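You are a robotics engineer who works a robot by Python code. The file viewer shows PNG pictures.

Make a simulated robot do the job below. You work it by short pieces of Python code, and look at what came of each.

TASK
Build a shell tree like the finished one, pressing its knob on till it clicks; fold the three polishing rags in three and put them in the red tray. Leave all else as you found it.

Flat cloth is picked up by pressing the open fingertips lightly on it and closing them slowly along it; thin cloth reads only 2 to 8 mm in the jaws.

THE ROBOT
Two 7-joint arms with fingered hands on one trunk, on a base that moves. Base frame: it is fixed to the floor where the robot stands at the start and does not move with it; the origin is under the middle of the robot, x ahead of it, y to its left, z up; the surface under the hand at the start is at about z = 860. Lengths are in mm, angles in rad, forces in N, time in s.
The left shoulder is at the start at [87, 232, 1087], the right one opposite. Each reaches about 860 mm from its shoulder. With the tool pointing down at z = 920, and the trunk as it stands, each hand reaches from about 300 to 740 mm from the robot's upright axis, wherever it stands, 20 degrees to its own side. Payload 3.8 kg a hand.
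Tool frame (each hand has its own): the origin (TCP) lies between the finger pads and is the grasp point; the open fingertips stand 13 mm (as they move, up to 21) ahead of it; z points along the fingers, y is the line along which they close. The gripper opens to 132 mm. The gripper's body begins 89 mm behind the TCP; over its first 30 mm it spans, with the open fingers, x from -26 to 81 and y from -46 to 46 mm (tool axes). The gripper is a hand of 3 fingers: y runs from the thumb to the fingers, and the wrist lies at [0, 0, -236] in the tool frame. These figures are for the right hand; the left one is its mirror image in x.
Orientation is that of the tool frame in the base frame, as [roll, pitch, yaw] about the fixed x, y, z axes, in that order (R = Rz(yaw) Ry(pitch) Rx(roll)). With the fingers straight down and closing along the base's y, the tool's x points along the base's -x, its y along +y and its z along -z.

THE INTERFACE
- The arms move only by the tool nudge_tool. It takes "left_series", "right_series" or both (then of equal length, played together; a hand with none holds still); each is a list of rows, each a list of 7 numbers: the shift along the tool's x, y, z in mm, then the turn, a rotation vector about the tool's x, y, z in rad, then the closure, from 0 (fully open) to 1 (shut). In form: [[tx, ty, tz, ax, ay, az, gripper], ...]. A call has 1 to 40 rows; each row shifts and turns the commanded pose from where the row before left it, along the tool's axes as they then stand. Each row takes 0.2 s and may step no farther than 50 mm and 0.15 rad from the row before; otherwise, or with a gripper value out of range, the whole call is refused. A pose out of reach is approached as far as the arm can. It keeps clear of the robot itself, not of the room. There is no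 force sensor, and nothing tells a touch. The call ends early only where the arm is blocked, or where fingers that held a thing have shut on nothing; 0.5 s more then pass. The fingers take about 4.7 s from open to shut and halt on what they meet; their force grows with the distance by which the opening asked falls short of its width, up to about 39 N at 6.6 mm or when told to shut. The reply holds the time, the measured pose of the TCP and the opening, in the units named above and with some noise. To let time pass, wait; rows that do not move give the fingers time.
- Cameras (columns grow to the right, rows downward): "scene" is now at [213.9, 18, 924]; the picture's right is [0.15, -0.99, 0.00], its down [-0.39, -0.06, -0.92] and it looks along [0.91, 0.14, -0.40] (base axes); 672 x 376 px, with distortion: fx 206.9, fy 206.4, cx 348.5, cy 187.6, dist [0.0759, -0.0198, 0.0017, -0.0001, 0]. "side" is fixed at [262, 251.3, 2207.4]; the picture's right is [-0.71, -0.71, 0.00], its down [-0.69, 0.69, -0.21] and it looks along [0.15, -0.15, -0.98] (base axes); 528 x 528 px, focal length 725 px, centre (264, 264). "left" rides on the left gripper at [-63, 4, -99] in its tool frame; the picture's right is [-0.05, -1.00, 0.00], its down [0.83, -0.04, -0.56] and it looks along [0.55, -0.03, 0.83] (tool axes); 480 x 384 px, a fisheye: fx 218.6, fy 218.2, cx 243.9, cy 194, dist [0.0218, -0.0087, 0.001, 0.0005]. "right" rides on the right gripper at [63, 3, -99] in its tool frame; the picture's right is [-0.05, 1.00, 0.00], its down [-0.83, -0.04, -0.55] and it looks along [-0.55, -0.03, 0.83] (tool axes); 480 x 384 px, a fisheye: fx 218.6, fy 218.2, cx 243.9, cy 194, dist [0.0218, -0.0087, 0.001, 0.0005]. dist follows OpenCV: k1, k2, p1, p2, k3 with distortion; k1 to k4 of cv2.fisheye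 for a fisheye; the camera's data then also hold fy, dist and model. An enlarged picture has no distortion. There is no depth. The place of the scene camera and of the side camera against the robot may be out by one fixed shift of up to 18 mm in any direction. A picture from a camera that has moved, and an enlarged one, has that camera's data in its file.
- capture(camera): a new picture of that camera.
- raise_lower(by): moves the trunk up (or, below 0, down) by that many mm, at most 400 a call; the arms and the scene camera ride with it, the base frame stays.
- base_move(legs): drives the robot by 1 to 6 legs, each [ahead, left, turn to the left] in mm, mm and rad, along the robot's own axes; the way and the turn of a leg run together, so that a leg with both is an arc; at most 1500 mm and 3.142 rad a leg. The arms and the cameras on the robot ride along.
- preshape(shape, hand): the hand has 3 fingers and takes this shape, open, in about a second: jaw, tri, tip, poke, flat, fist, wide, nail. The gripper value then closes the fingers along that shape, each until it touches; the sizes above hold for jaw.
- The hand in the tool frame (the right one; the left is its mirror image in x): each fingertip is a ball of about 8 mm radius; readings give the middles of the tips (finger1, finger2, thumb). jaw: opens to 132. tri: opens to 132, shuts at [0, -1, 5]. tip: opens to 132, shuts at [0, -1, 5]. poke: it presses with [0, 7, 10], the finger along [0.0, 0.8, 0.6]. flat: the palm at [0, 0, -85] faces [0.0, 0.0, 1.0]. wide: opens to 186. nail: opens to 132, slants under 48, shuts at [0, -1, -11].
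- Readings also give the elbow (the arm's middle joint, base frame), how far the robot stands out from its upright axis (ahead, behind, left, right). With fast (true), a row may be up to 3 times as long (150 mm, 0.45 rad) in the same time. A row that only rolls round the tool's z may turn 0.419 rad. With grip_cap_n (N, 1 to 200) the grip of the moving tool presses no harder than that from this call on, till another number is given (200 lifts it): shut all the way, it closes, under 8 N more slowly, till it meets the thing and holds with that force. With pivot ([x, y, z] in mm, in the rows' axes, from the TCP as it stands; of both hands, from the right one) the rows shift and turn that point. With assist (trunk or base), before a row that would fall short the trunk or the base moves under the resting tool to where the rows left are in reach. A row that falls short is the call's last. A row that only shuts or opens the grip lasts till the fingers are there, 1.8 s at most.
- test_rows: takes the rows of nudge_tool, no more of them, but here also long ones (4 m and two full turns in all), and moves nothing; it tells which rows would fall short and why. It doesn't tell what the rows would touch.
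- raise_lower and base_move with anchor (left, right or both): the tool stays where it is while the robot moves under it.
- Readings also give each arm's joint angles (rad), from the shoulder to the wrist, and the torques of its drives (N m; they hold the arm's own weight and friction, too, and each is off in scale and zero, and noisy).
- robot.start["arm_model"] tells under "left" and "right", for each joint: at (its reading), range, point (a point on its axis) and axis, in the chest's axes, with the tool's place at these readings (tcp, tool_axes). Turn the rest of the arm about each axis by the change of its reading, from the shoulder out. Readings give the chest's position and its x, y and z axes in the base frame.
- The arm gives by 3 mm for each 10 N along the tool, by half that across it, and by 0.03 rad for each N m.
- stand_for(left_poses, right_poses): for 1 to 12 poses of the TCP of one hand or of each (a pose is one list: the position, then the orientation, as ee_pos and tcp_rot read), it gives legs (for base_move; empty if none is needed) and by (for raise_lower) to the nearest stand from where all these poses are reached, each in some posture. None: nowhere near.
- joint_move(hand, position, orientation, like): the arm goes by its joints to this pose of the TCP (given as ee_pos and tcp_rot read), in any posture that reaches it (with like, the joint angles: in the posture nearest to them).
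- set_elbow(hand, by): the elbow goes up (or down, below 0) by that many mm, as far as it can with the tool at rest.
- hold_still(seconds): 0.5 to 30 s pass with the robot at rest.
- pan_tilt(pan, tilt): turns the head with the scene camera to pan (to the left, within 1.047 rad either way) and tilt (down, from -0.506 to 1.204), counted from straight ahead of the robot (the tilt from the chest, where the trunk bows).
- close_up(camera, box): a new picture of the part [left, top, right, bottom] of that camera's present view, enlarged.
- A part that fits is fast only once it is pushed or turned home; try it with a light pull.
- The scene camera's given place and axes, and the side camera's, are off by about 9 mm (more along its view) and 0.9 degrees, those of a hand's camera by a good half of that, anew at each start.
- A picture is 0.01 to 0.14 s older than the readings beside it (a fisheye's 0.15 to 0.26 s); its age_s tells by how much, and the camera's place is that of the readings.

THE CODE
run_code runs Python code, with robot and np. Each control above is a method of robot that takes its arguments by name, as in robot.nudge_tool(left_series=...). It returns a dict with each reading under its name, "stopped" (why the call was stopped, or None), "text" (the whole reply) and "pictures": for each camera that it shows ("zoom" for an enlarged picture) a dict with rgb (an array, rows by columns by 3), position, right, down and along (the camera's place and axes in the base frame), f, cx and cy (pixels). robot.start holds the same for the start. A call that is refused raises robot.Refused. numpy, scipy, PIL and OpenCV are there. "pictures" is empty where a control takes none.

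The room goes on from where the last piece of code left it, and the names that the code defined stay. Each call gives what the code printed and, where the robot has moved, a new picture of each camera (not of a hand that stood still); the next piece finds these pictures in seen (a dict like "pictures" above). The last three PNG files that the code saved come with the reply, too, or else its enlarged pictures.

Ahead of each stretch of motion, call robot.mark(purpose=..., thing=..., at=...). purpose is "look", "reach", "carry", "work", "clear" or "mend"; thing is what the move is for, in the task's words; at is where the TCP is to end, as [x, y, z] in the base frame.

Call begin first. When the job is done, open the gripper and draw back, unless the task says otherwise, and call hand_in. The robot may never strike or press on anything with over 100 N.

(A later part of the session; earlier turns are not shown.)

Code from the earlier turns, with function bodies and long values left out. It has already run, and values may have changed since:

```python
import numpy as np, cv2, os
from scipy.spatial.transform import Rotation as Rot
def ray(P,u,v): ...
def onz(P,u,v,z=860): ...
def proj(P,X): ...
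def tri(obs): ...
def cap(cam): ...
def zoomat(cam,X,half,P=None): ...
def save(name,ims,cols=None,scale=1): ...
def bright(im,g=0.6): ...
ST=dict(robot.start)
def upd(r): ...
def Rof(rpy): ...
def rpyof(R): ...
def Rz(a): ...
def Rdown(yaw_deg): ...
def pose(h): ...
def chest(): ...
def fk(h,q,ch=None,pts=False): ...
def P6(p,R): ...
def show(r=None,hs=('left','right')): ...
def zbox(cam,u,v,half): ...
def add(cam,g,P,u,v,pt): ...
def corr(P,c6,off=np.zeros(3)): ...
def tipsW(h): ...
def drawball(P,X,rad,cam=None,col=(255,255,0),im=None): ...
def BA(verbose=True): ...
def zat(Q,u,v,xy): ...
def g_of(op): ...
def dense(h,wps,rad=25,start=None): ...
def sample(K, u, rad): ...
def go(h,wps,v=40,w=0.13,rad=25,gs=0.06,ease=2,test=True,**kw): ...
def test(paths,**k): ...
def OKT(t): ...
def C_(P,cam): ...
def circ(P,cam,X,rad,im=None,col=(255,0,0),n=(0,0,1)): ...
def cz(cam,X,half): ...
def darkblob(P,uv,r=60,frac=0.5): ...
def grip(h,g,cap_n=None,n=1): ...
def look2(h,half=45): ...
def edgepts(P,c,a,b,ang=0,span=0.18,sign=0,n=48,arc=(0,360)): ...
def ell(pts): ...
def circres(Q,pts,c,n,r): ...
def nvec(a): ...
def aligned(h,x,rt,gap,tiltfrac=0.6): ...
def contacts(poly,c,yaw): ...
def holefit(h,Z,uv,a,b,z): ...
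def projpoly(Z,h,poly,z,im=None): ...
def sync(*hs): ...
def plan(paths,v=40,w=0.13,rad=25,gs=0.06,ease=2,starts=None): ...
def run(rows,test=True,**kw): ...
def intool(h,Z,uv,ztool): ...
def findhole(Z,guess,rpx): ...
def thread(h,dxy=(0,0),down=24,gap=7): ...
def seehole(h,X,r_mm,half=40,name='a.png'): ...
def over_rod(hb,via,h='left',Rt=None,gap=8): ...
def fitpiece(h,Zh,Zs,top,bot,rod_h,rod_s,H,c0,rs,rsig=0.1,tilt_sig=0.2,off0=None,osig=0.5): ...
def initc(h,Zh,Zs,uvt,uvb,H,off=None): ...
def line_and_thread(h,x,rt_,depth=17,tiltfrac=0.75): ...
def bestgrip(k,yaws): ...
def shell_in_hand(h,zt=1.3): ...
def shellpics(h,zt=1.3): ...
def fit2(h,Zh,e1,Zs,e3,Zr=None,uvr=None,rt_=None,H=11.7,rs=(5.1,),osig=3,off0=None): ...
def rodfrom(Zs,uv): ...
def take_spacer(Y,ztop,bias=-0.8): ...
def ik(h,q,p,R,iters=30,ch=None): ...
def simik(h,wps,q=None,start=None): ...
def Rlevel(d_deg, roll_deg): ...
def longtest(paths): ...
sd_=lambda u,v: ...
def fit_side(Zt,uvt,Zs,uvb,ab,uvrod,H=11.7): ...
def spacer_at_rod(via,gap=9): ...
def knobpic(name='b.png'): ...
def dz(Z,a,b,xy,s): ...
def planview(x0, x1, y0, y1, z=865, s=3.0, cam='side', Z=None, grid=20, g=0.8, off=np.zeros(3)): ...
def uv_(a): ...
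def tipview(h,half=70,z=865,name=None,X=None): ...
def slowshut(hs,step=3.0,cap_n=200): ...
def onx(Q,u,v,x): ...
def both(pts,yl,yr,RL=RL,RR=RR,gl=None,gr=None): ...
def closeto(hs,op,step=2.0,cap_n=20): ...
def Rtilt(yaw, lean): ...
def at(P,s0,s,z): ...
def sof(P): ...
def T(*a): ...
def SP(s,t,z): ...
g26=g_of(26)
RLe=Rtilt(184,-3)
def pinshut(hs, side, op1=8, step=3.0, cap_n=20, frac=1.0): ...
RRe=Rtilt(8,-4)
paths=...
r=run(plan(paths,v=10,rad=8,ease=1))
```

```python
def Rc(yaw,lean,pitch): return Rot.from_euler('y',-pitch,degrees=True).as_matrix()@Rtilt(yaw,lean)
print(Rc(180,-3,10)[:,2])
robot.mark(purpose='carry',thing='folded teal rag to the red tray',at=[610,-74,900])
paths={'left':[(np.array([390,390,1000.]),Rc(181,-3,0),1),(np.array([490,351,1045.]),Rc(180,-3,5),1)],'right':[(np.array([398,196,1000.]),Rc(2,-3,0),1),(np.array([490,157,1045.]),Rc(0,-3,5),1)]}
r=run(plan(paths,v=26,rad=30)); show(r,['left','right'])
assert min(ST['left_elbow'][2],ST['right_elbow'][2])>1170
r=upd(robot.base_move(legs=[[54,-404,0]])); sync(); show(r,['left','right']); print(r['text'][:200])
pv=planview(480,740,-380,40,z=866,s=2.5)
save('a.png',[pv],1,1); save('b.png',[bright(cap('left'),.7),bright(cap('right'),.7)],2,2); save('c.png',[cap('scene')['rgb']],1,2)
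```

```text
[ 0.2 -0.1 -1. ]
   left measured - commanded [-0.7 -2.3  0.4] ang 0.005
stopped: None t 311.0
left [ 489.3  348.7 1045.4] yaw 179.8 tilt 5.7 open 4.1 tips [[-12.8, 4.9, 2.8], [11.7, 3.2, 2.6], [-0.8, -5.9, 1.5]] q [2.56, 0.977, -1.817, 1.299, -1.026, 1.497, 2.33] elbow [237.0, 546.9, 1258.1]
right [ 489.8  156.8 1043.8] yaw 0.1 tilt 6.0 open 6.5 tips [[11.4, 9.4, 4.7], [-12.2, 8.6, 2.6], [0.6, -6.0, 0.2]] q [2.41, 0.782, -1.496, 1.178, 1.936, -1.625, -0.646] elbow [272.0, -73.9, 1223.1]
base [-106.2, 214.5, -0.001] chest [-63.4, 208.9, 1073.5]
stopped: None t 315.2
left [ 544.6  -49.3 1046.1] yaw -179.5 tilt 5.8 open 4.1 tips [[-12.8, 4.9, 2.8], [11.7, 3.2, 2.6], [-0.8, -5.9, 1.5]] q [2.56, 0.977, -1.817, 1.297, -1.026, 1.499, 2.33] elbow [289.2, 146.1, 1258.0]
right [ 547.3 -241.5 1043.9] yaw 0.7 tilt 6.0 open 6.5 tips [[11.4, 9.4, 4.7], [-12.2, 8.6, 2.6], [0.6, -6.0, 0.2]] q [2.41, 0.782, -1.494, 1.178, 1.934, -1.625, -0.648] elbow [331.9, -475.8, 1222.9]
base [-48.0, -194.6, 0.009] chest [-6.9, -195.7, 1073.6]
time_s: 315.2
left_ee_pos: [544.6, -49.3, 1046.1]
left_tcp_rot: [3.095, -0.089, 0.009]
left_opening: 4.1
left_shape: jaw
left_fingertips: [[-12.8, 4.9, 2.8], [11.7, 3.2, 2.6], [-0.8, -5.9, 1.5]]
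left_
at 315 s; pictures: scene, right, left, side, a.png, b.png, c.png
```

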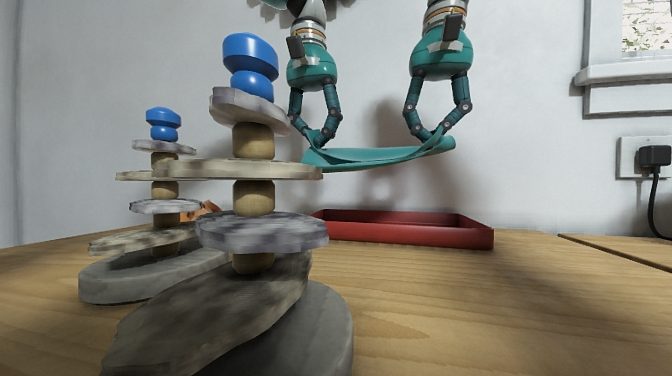

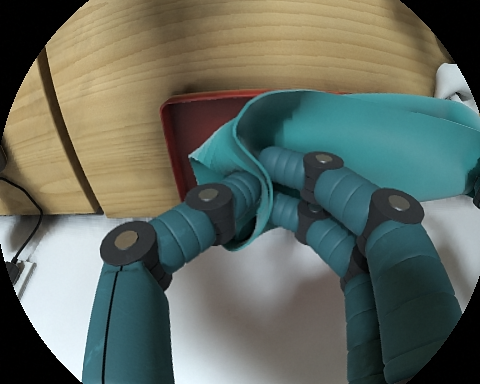

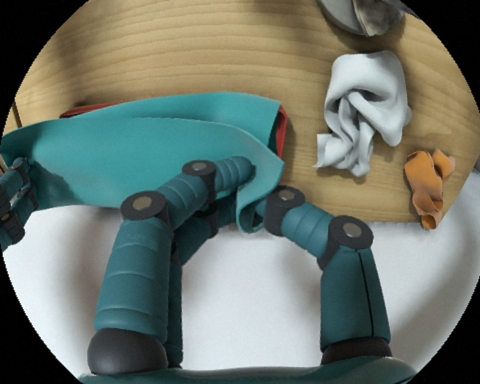

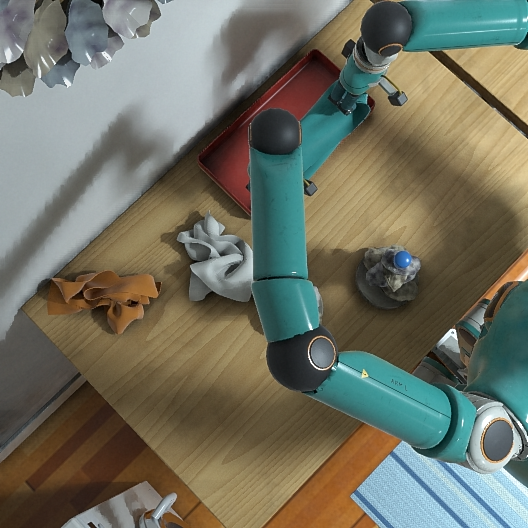

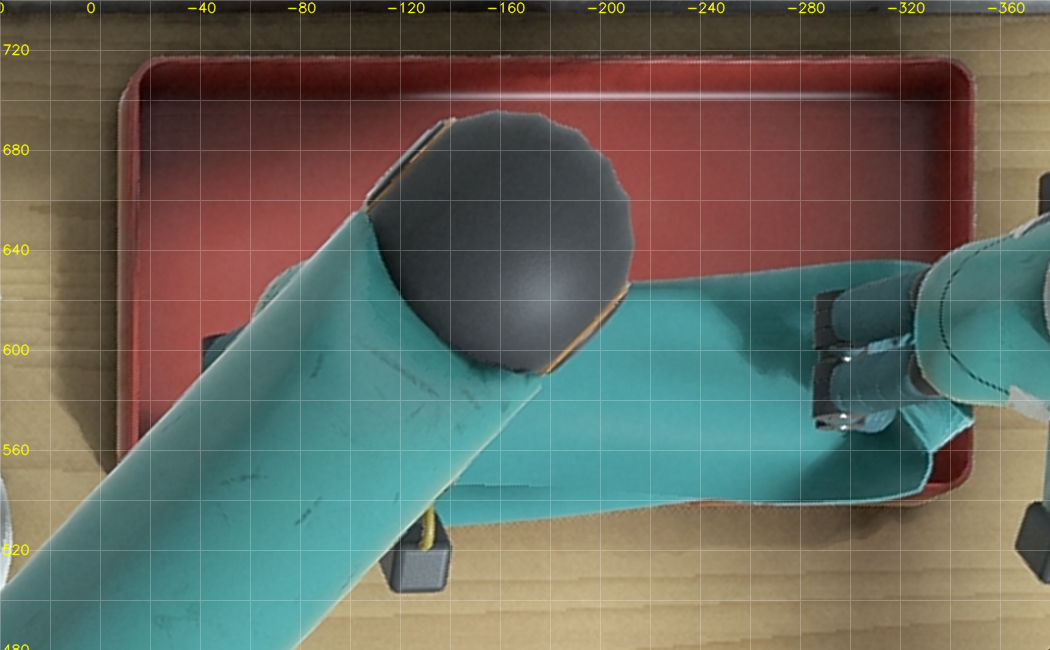

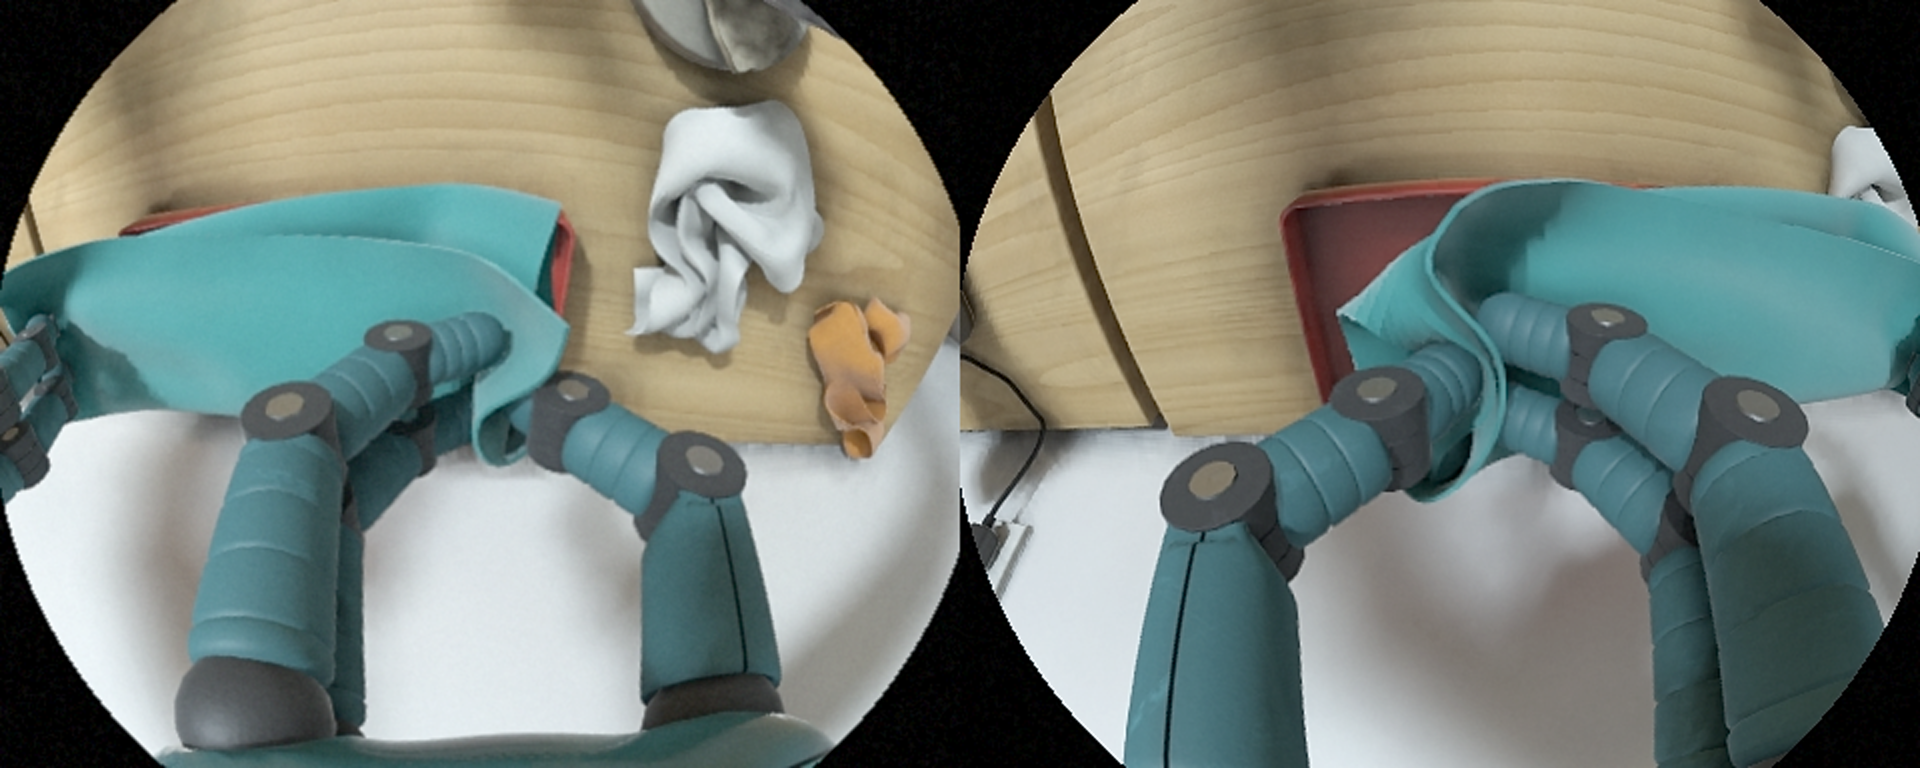

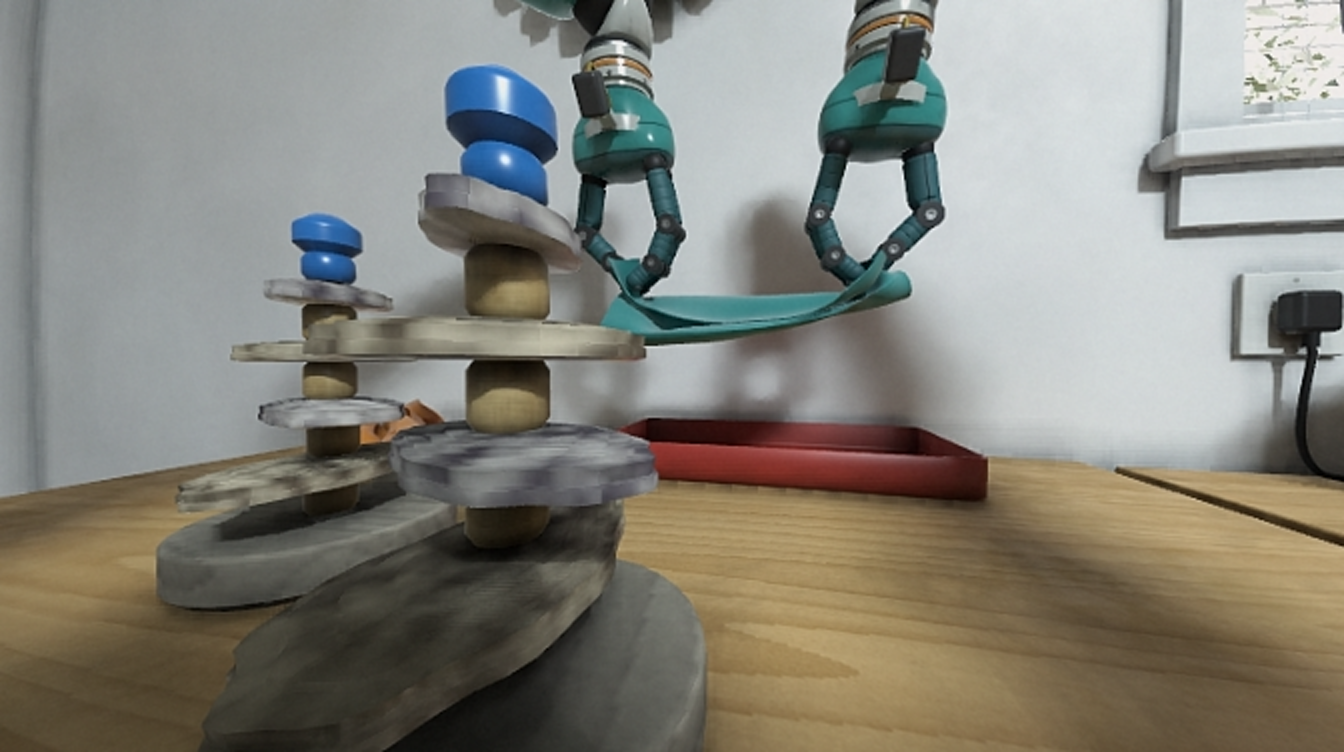

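```python
robot.mark(purpose='carry',thing='folded teal rag into the red tray',at=[620,-72,889])
paths={'left':[(np.array([606,-72,975.]),Rc(180,-3,8),1),(np.array([608,-72,925.]),Rc(180,-3,8),1),(np.array([620,-72,889.]),Rc(180,-3,6),1)],
       'right':[(np.array([606,-265,970.]),Rc(0,-3,8),1),(np.array([608,-265,920.]),Rc(0,-3,8),1),(np.array([616,-266,889.]),Rc(0,-3,6),1)]}
longtest(paths)
r=run(plan({h:paths[h][:2] for h in paths},v=20,rad=25)); show(r,['left','right'])
save('b.png',[bright(cap('left'),.7),bright(cap('right'),.7)],2,2)
```

```text
every row is in reach
left fingertips at the last pose, as now bent (base frame): [[608.0, -78.0, 885.0], [632.0, -77.0, 887.0], [620.0, -67.0, 888.0]]
right fingertips at the last pose, as now bent (base frame): [[604.0, -257.0, 884.0], [628.0, -258.0, 888.0], [616.0, -272.0, 888.0]]
stopped: None t 317.6
left [608.1 -73.1 924.7] yaw 179.8 tilt 8.5 open 4.1 tips [[-12.8, 4.9, 2.8], [11.7, 3.2, 2.6], [-0.8, -5.9, 1.5]] q [2.335, 0.819, -1.838, 1.152, -1.129, 1.267, 2.279] elbow [333.1, 111.0, 1192.9]
right [ 608.4 -265.3  919.9] yaw -0.0 tilt 8.6 open 6.5 tips [[11.4, 9.4, 4.7], [-12.2, 8.6, 2.6], [0.6, -6.0, 0.2]] q [2.201, 0.744, -1.55, 1.11, 1.789, -1.401, -0.733] elbow [354.0, -478.9, 1156.0]
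base [-48.0, -194.8, 0.009] chest [-6.8, -196.4, 1073.4]
at 318 s; pictures: scene, right, left, side, b.png
```

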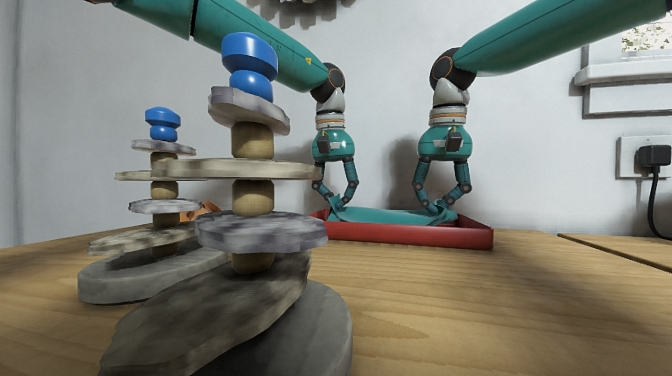

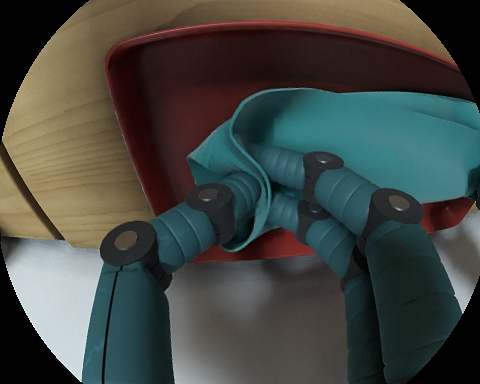

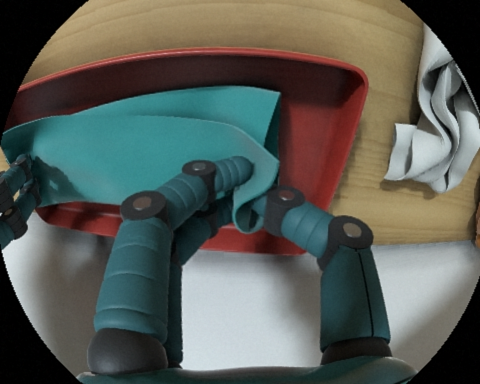

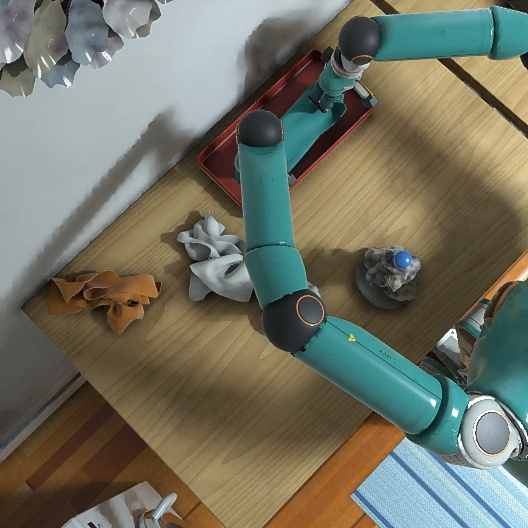

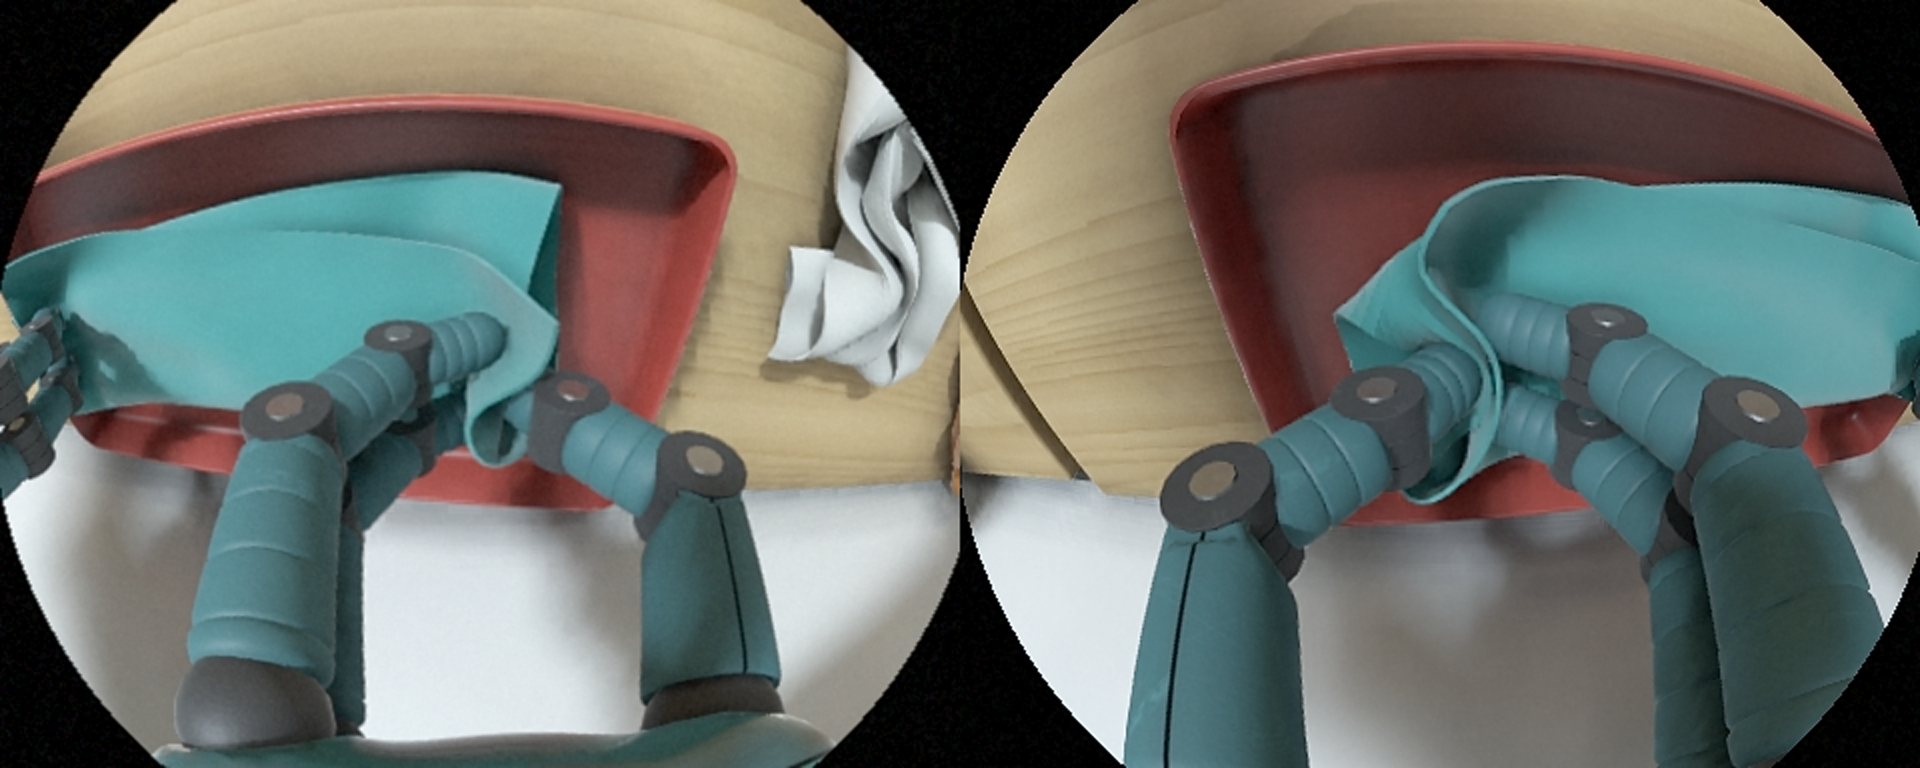

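```python
paths={'left':[(np.array([611,-72,887.]),Rc(180,-3,6),1)],'right':[(np.array([610,-267,887.]),Rc(0,-3,6),1)]}
r=run(plan(paths,v=12,ease=1))
A=[bright(cap('left'),.7),bright(cap('right'),.7)]
robot.mark(purpose='clear',thing='folded teal rag in the red tray',at=[600,-60,945])
g28=g_of(28)
paths={'left':[(np.array([611,-66,889.]),Rc(180,-3,6),g28),(np.array([610,-55,910.]),Rc(180,-3,6),g28),(np.array([600,-50,950.]),Rc(180,0,6),g28)],
       'right':[(np.array([610,-273,889.]),Rc(0,-3,6),g28),(np.array([609,-284,910.]),Rc(0,-3,6),g28),(np.array([600,-289,950.]),Rc(0,0,6),g28)]}
r=run(plan(paths,v=12,rad=6,gs=0.04,ease=1)); show(r,['left','right'])
pv=planview(480,740,-380,40,z=870,s=2.5)
save('a.png',[pv],1,1); save('b.png',A+[bright(cap('left'),.7),bright(cap('right'),.7)],2,2)
```

```text
stopped: None t 322.0
left [599.6 -50.4 950.2] yaw -179.9 tilt 6.0 open 28.2 tips [[-12.3, 21.7, 5.4], [11.8, 22.3, 4.4], [0.7, -22.9, 4.0]] q [2.372, 0.845, -1.836, 1.14, -1.126, 1.372, 2.26] elbow [327.0, 116.9, 1205.1]
right [ 600.  -289.4  950. ] yaw -0.1 tilt 5.8 open 26.5 tips [[12.1, 21.8, 5.1], [-12.1, 22.4, 6.3], [-0.2, -22.7, 4.0]] q [2.243, 0.773, -1.541, 1.096, 1.806, -1.515, -0.761] elbow [349.9, -485.0, 1171.9]
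base [-48.0, -194.8, 0.009] chest [-6.8, -196.2, 1073.8]
at 322 s; pictures: scene, right, left, side, a.png, b.png
```

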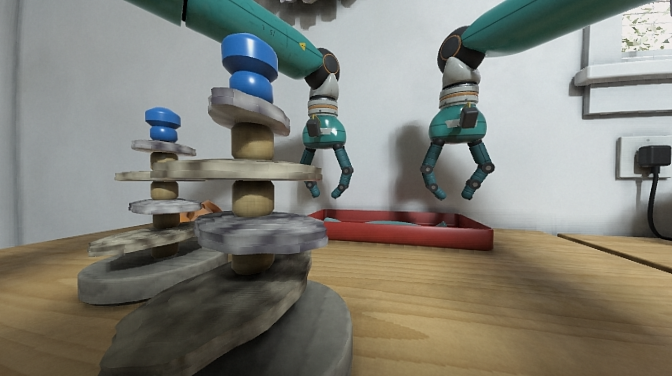

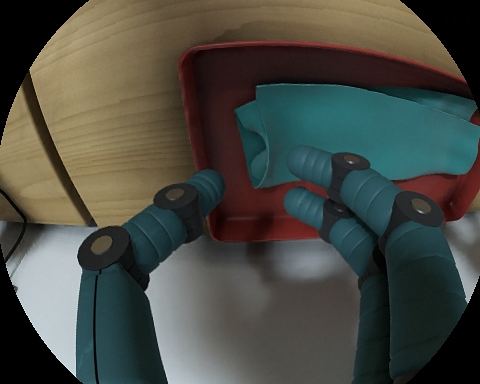

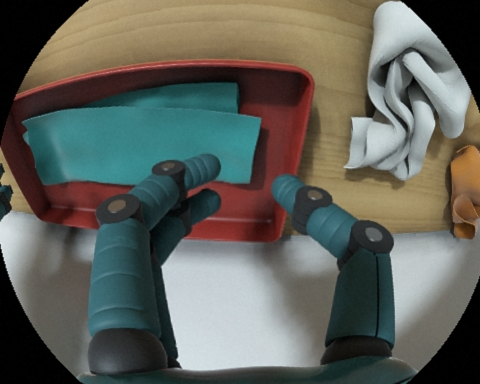

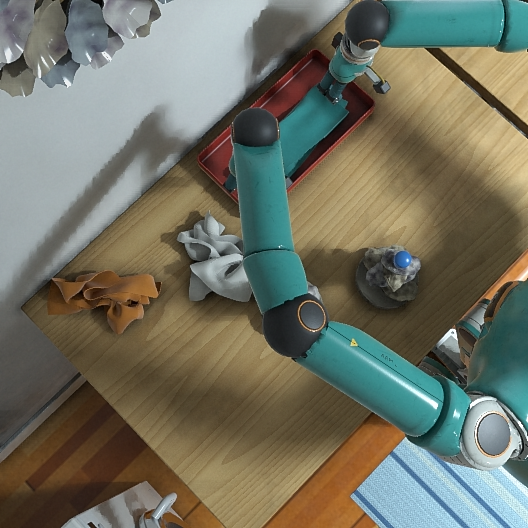

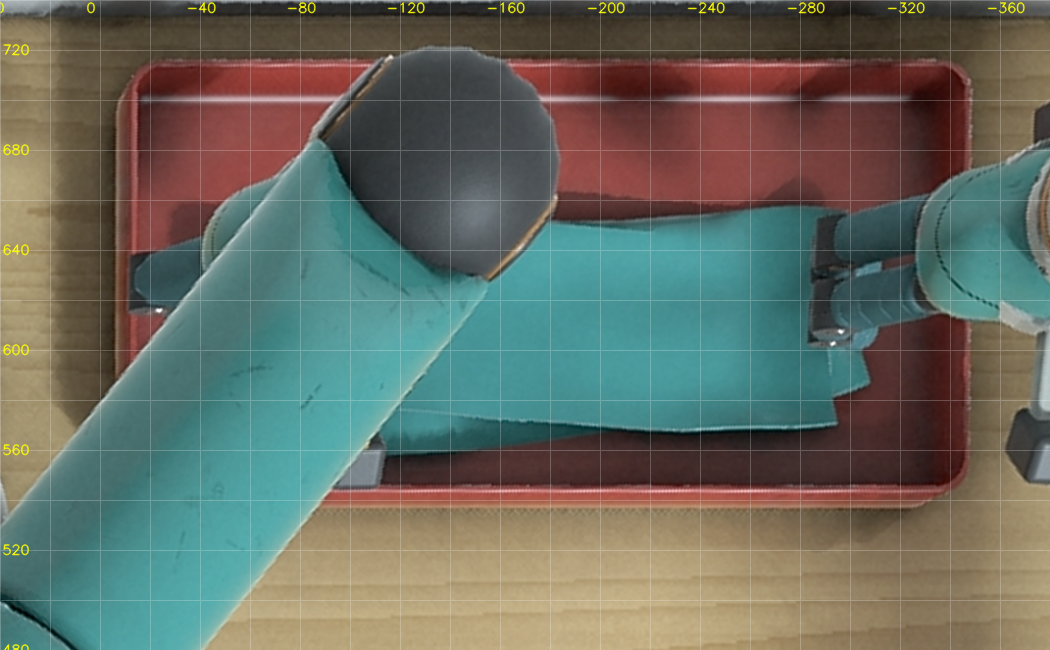

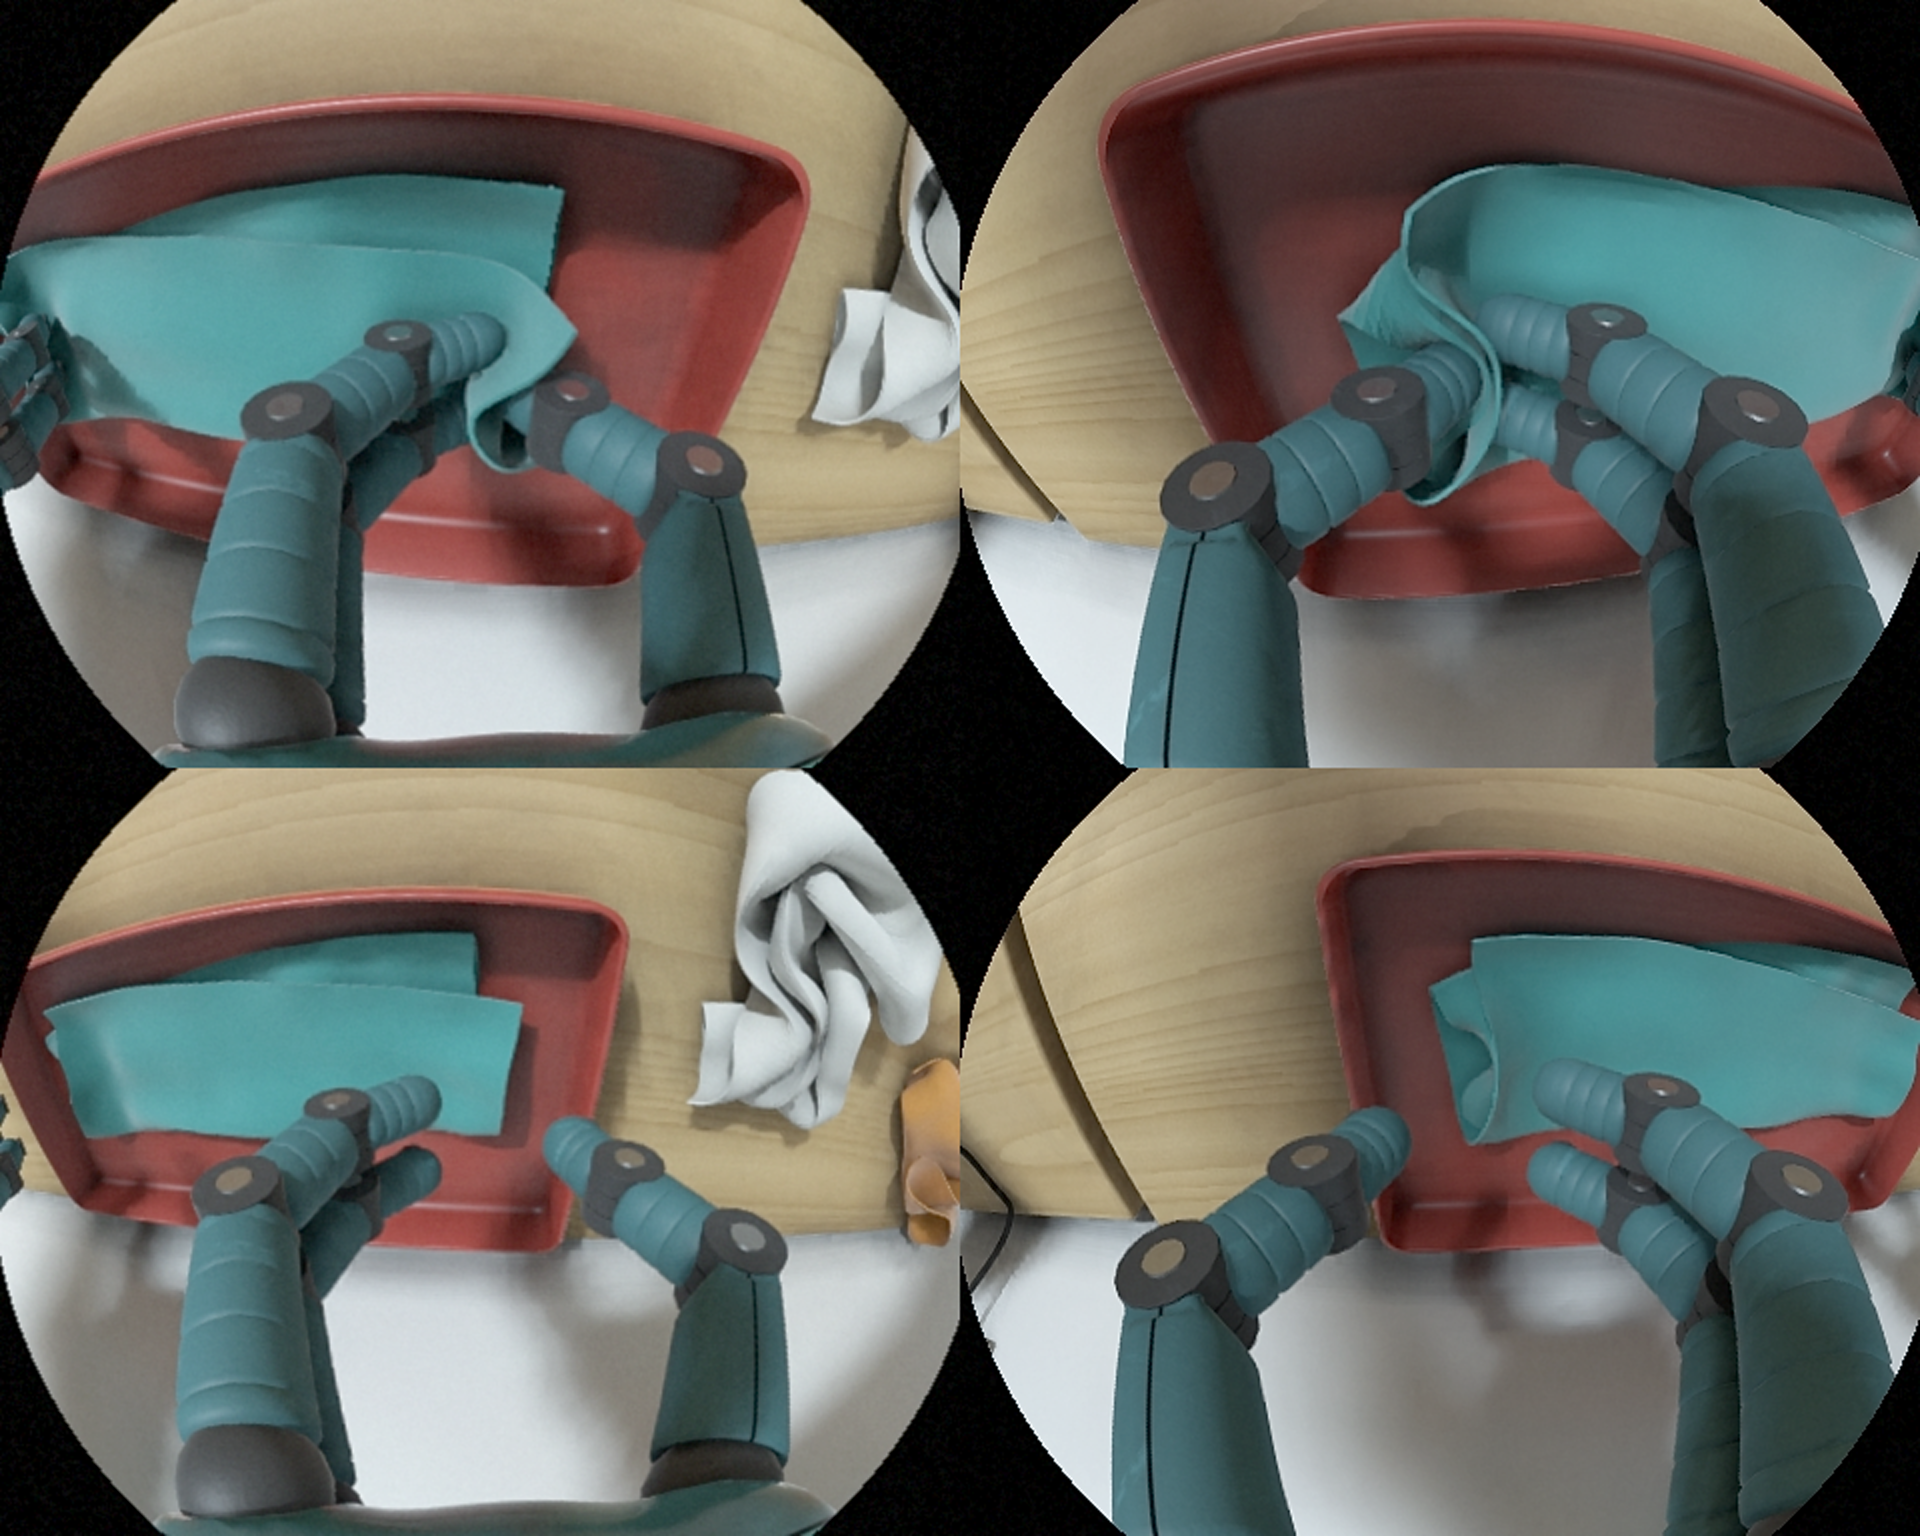

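```python
a=planview(530,700,-200,-10,z=875,s=4,cam='left',grid=10); b=planview(530,700,-340,-150,z=875,s=4,cam='right',grid=10)
save('a.png',[a,b],2,1.2)
Z1=cz('left',[600,-50,875],70); Z2=cz('right',[610,-285,875],60)
save('b.png',[bright(Z1,.7),bright(Z2,.7)],2,1.6)
```

```text
at 322 s; pictures: a.png, b.png
```

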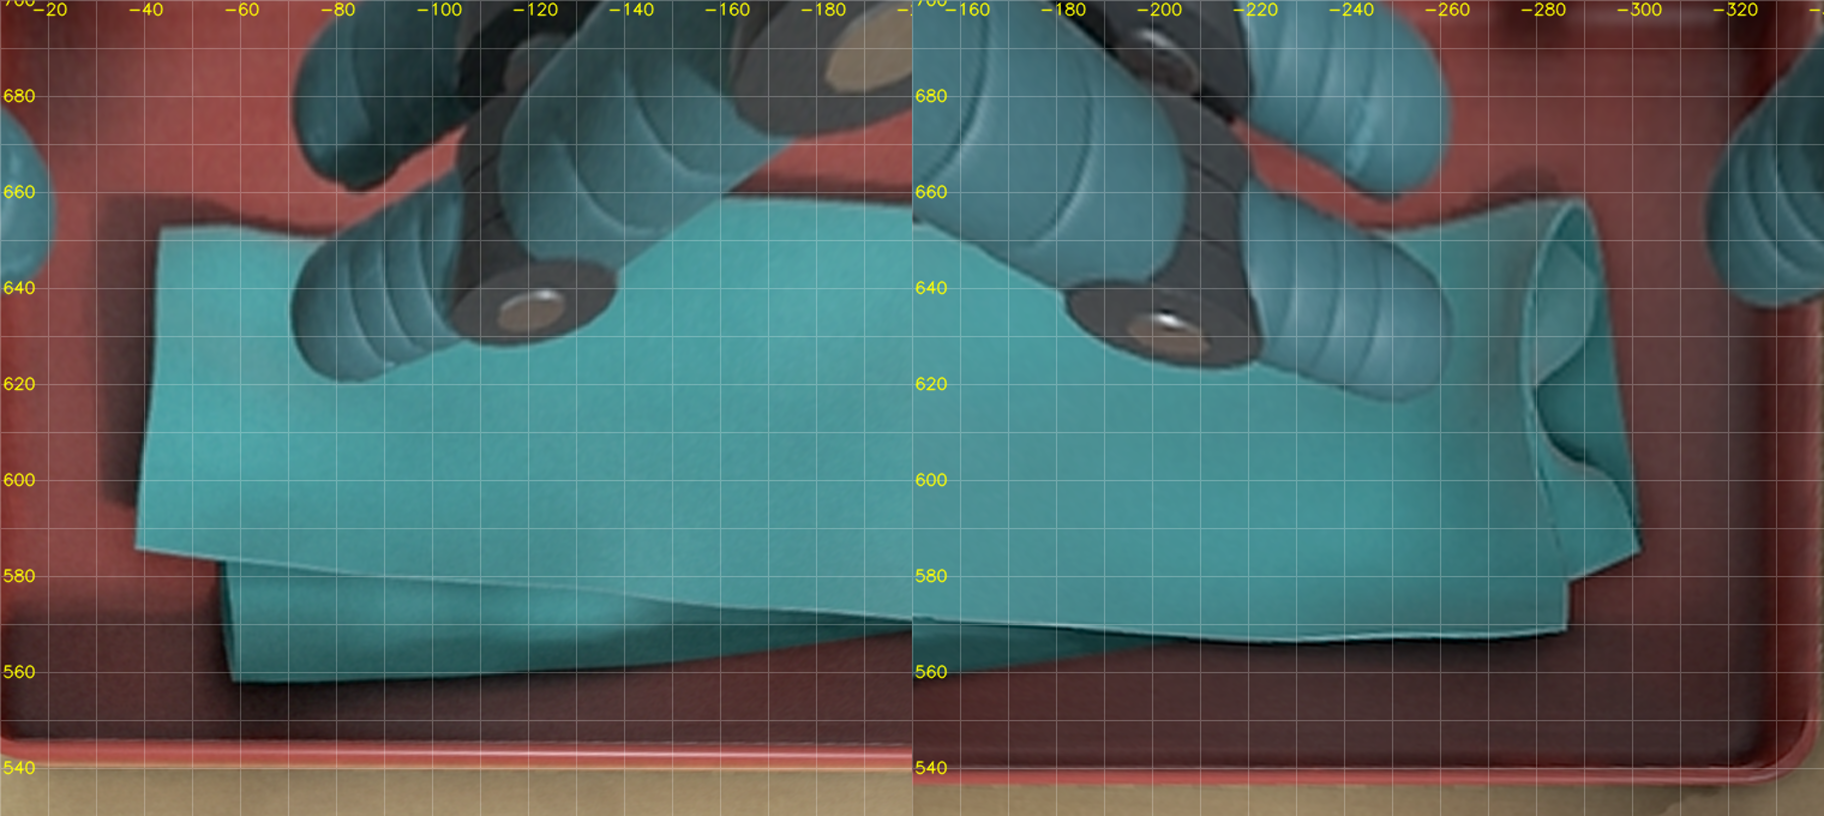

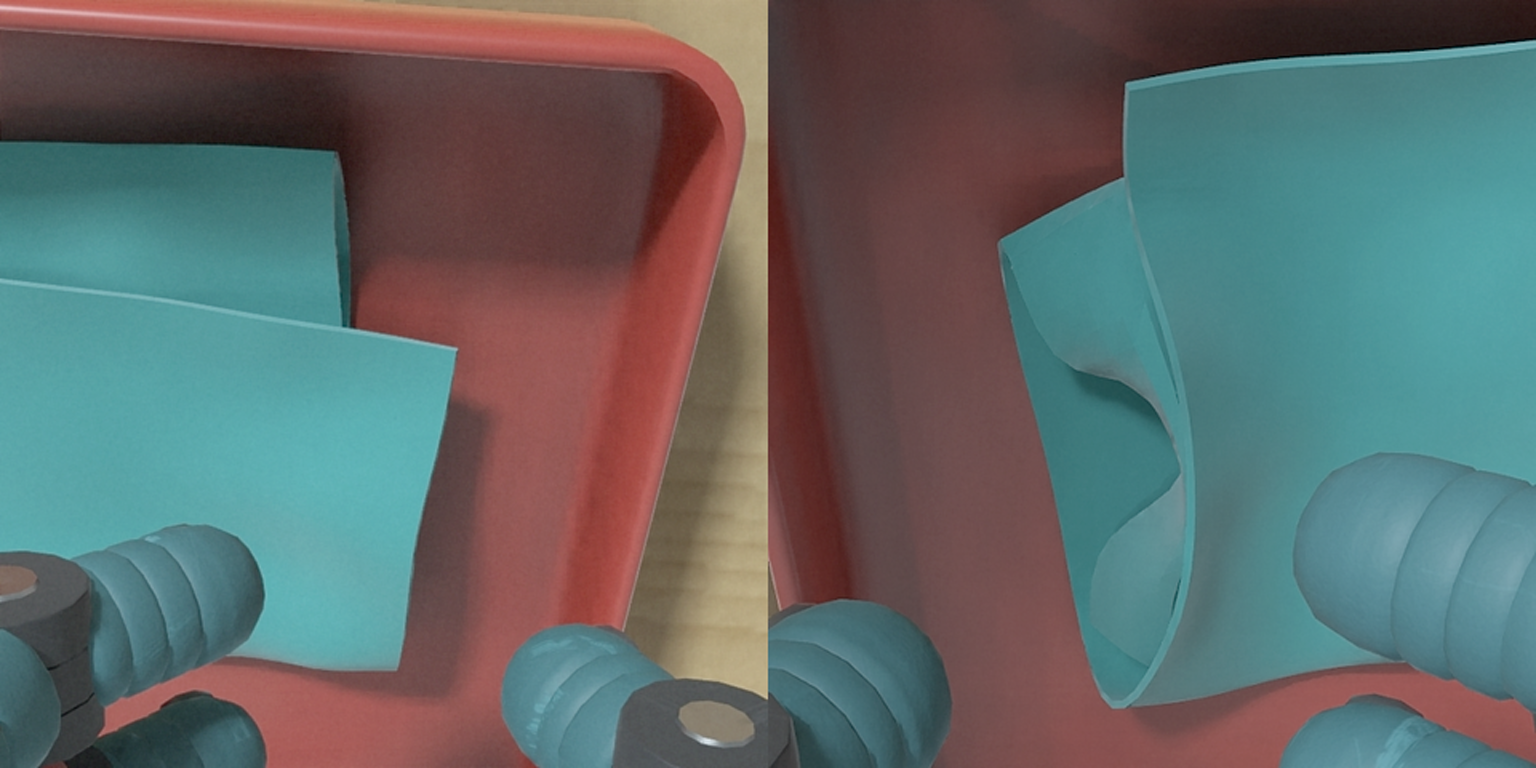

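```python
QA=C_(Z1,'left'); uvA=(457/1.6,349/1.6)
print([np.round(onz(QA,*uvA,z),1) for z in(870,875,880,885)])
robot.mark(purpose='mend',thing='folded teal rag (square its top flap)',at=[594,-54,886])
r=go('left',[(np.array([594,-56,918.]),Rc(90,6,0),g26)],v=14,w=0.14,ease=1); show(r,['left'])
Z1b=cz('left',[590,-50,876],60)
save('a.png',[bright(Z1b,.7)],1,1.6)
```

```text
[array([587.6, -37.8, 870. ]), array([585.7, -38.3, 875. ]), array([583.9, -38.8, 880. ]), array([582.1, -39.3, 885. ])]
stopped: None t 325.0
left [593.9 -56.  918.4] yaw 90.0 tilt 6.0 open 27.2 tips [[-12.3, 21.7, 5.4], [11.8, 22.3, 4.4], [0.0, -21.6, 3.9]] q [2.258, 0.86, -1.7, 1.203, -1.26, 1.377, 0.764] elbow [334.1, 127.2, 1176.9]
base [-48.0, -194.8, 0.009] chest [-6.9, -196.3, 1073.7]
at 325 s; pictures: scene, left, side, a.png
```

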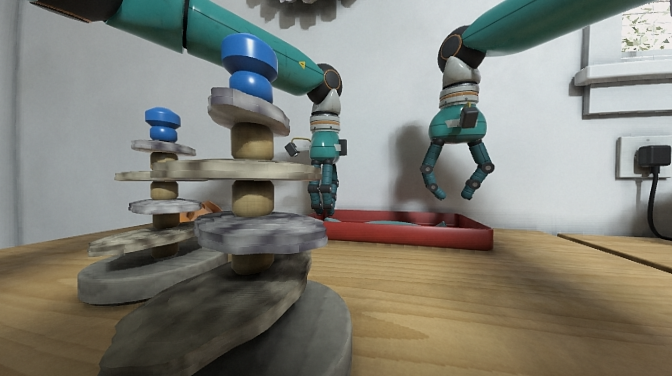

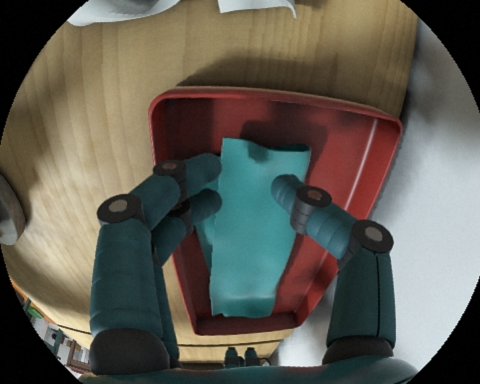

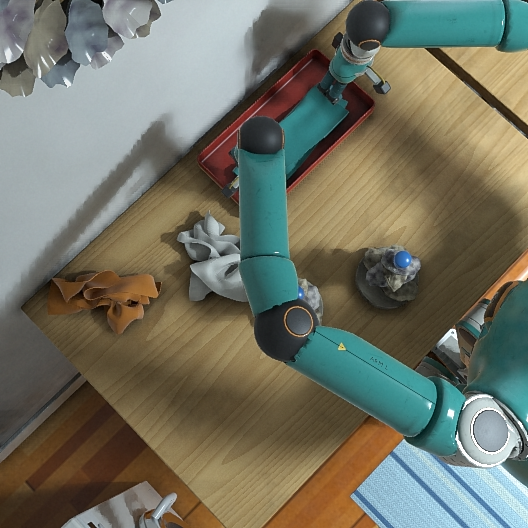

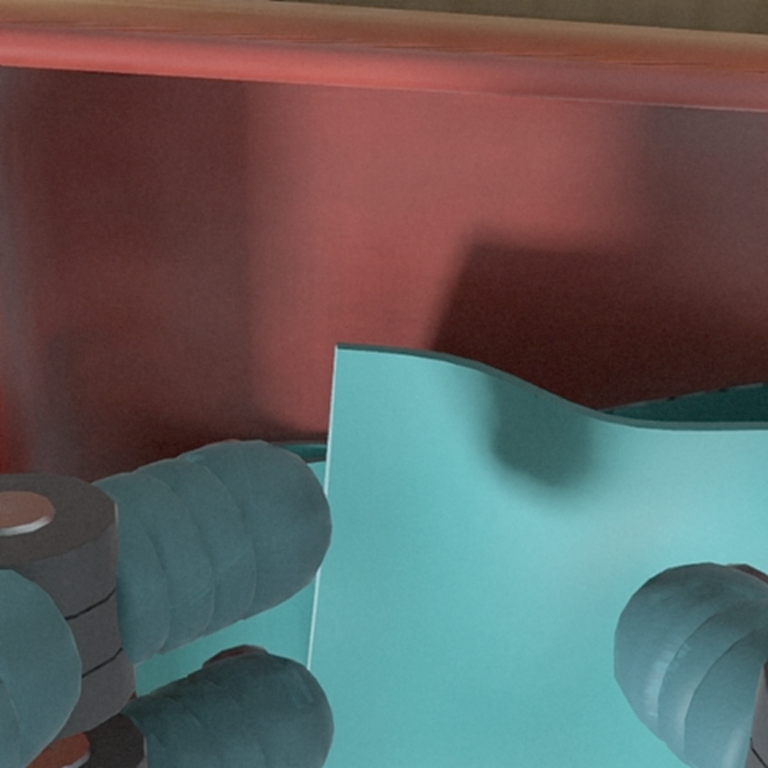

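```python
QB=C_(Z1b,'left')
print(tri([(QA,*uvA),(QB,338/1.6,346/1.6)]))
Lf=C_(cap('left'),'left')
print(tri([(QA,398/1.6,669/1.6),(Lf,309,150)]))
for u,v in [(450,356),(520,385),(600,412),(680,424)]:
    o,d=ray(QB,u/1.6,v/1.6); print([np.round(o+d*(y-o[1])/d[1],1) for y in(-40,-43)])
for u,v in [(325,480),(315,580),(308,660)]:
    o,d=ray(QB,u/1.6,v/1.6); print([np.round(o+d*(z-o[2])/d[2],1) for z in(875,882)])
print(tipsW('left'))
```

```text
(array([583. , -39.1, 882.5]), [0.0, 0.0])
(array([639.8, -44.3, 889.7]), [0.7, 0.7])
[array([595.2, -40. , 882.9]), array([596.3, -43. , 874.6])]
[array([601.6, -40. , 891.4]), array([603.1, -43. , 883.7])]
[array([608.6, -40. , 898.7]), array([610.5, -43. , 891.4])]
[array([616.1, -40. , 901.7]), array([618.4, -43. , 894.6])]
[array([581.6, -58.5, 875. ]), array([581.5, -55.1, 882. ])]
[array([580.2, -72.4, 875. ]), array([580.1, -68.4, 882. ])]
[array([579.1, -84.5, 875. ]), array([579.1, -79.9, 882. ])]
[array([572.9, -43.7, 910.7]), array([572.2, -67.8, 911.7]), array([615.8, -56. , 916.8])]
at 325 s; pictures: none, as the robot has not moved
```

```python
p,R=pose('left')
def ontool(Q,u,v,xt,p=p,R=R):
    o,d=ray(Q,u,v); ot,dt=R.T@(o-p),R.T@d; return ot+dt*(xt-ot[0])/dt[0]
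print('distal',ontool(Lf,170,166,-21),'middle',ontool(Lf,119,206,-22))
print('thumb distal',ontool(Lf,315,195,-10),'middle',ontool(Lf,374,235,-11))
a=planview(510,700,-140,20,z=897,s=4,cam='left',grid=10); save('a.png',[a],1,1)
```

```text
distal [-21.   34.9 -14.7] middle [-22.   44.6 -45.9]
thumb distal [-10.  -31.2 -17.4] middle [-11.  -48.8 -45.8]
at 325 s; pictures: a.png
```

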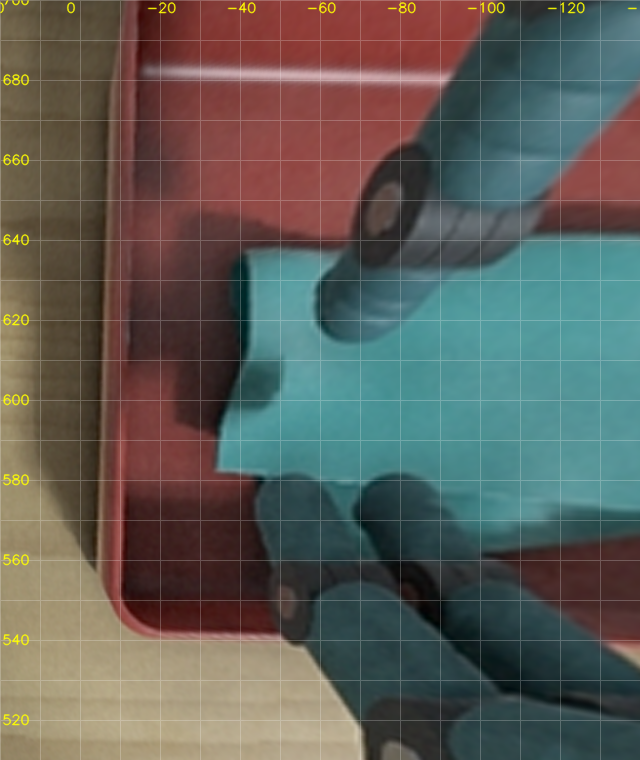

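```python
Rq=Rc(90,2,0); g24=g_of(24)
r=go('left',[(np.array([592.5,-54,905.]),Rq,g24),(np.array([592.5,-54,885.]),Rq,g24)],v=7,rad=4,ease=1); show(r,['left'])
Z1b=cz('left',[590,-50,876],70); Z2=cz('right',[590,-54,880],40)
save('a.png',[bright(Z1b,.7),bright(Z2,.7)],2,1.6)
```

```text
stopped: None t 326.5
left [591.7 -54.7 885.3] yaw 90.1 tilt 2.0 open 25.2 tips [[-12.0, 20.4, 4.7], [12.0, 19.6, 4.5], [0.2, -20.5, 4.6]] q [2.197, 0.817, -1.698, 1.129, -1.234, 1.391, 0.717] elbow [341.9, 119.0, 1156.1]
base [-48.0, -194.8, 0.009] chest [-6.9, -196.4, 1073.7]
at 327 s; pictures: scene, left, side, a.png
```

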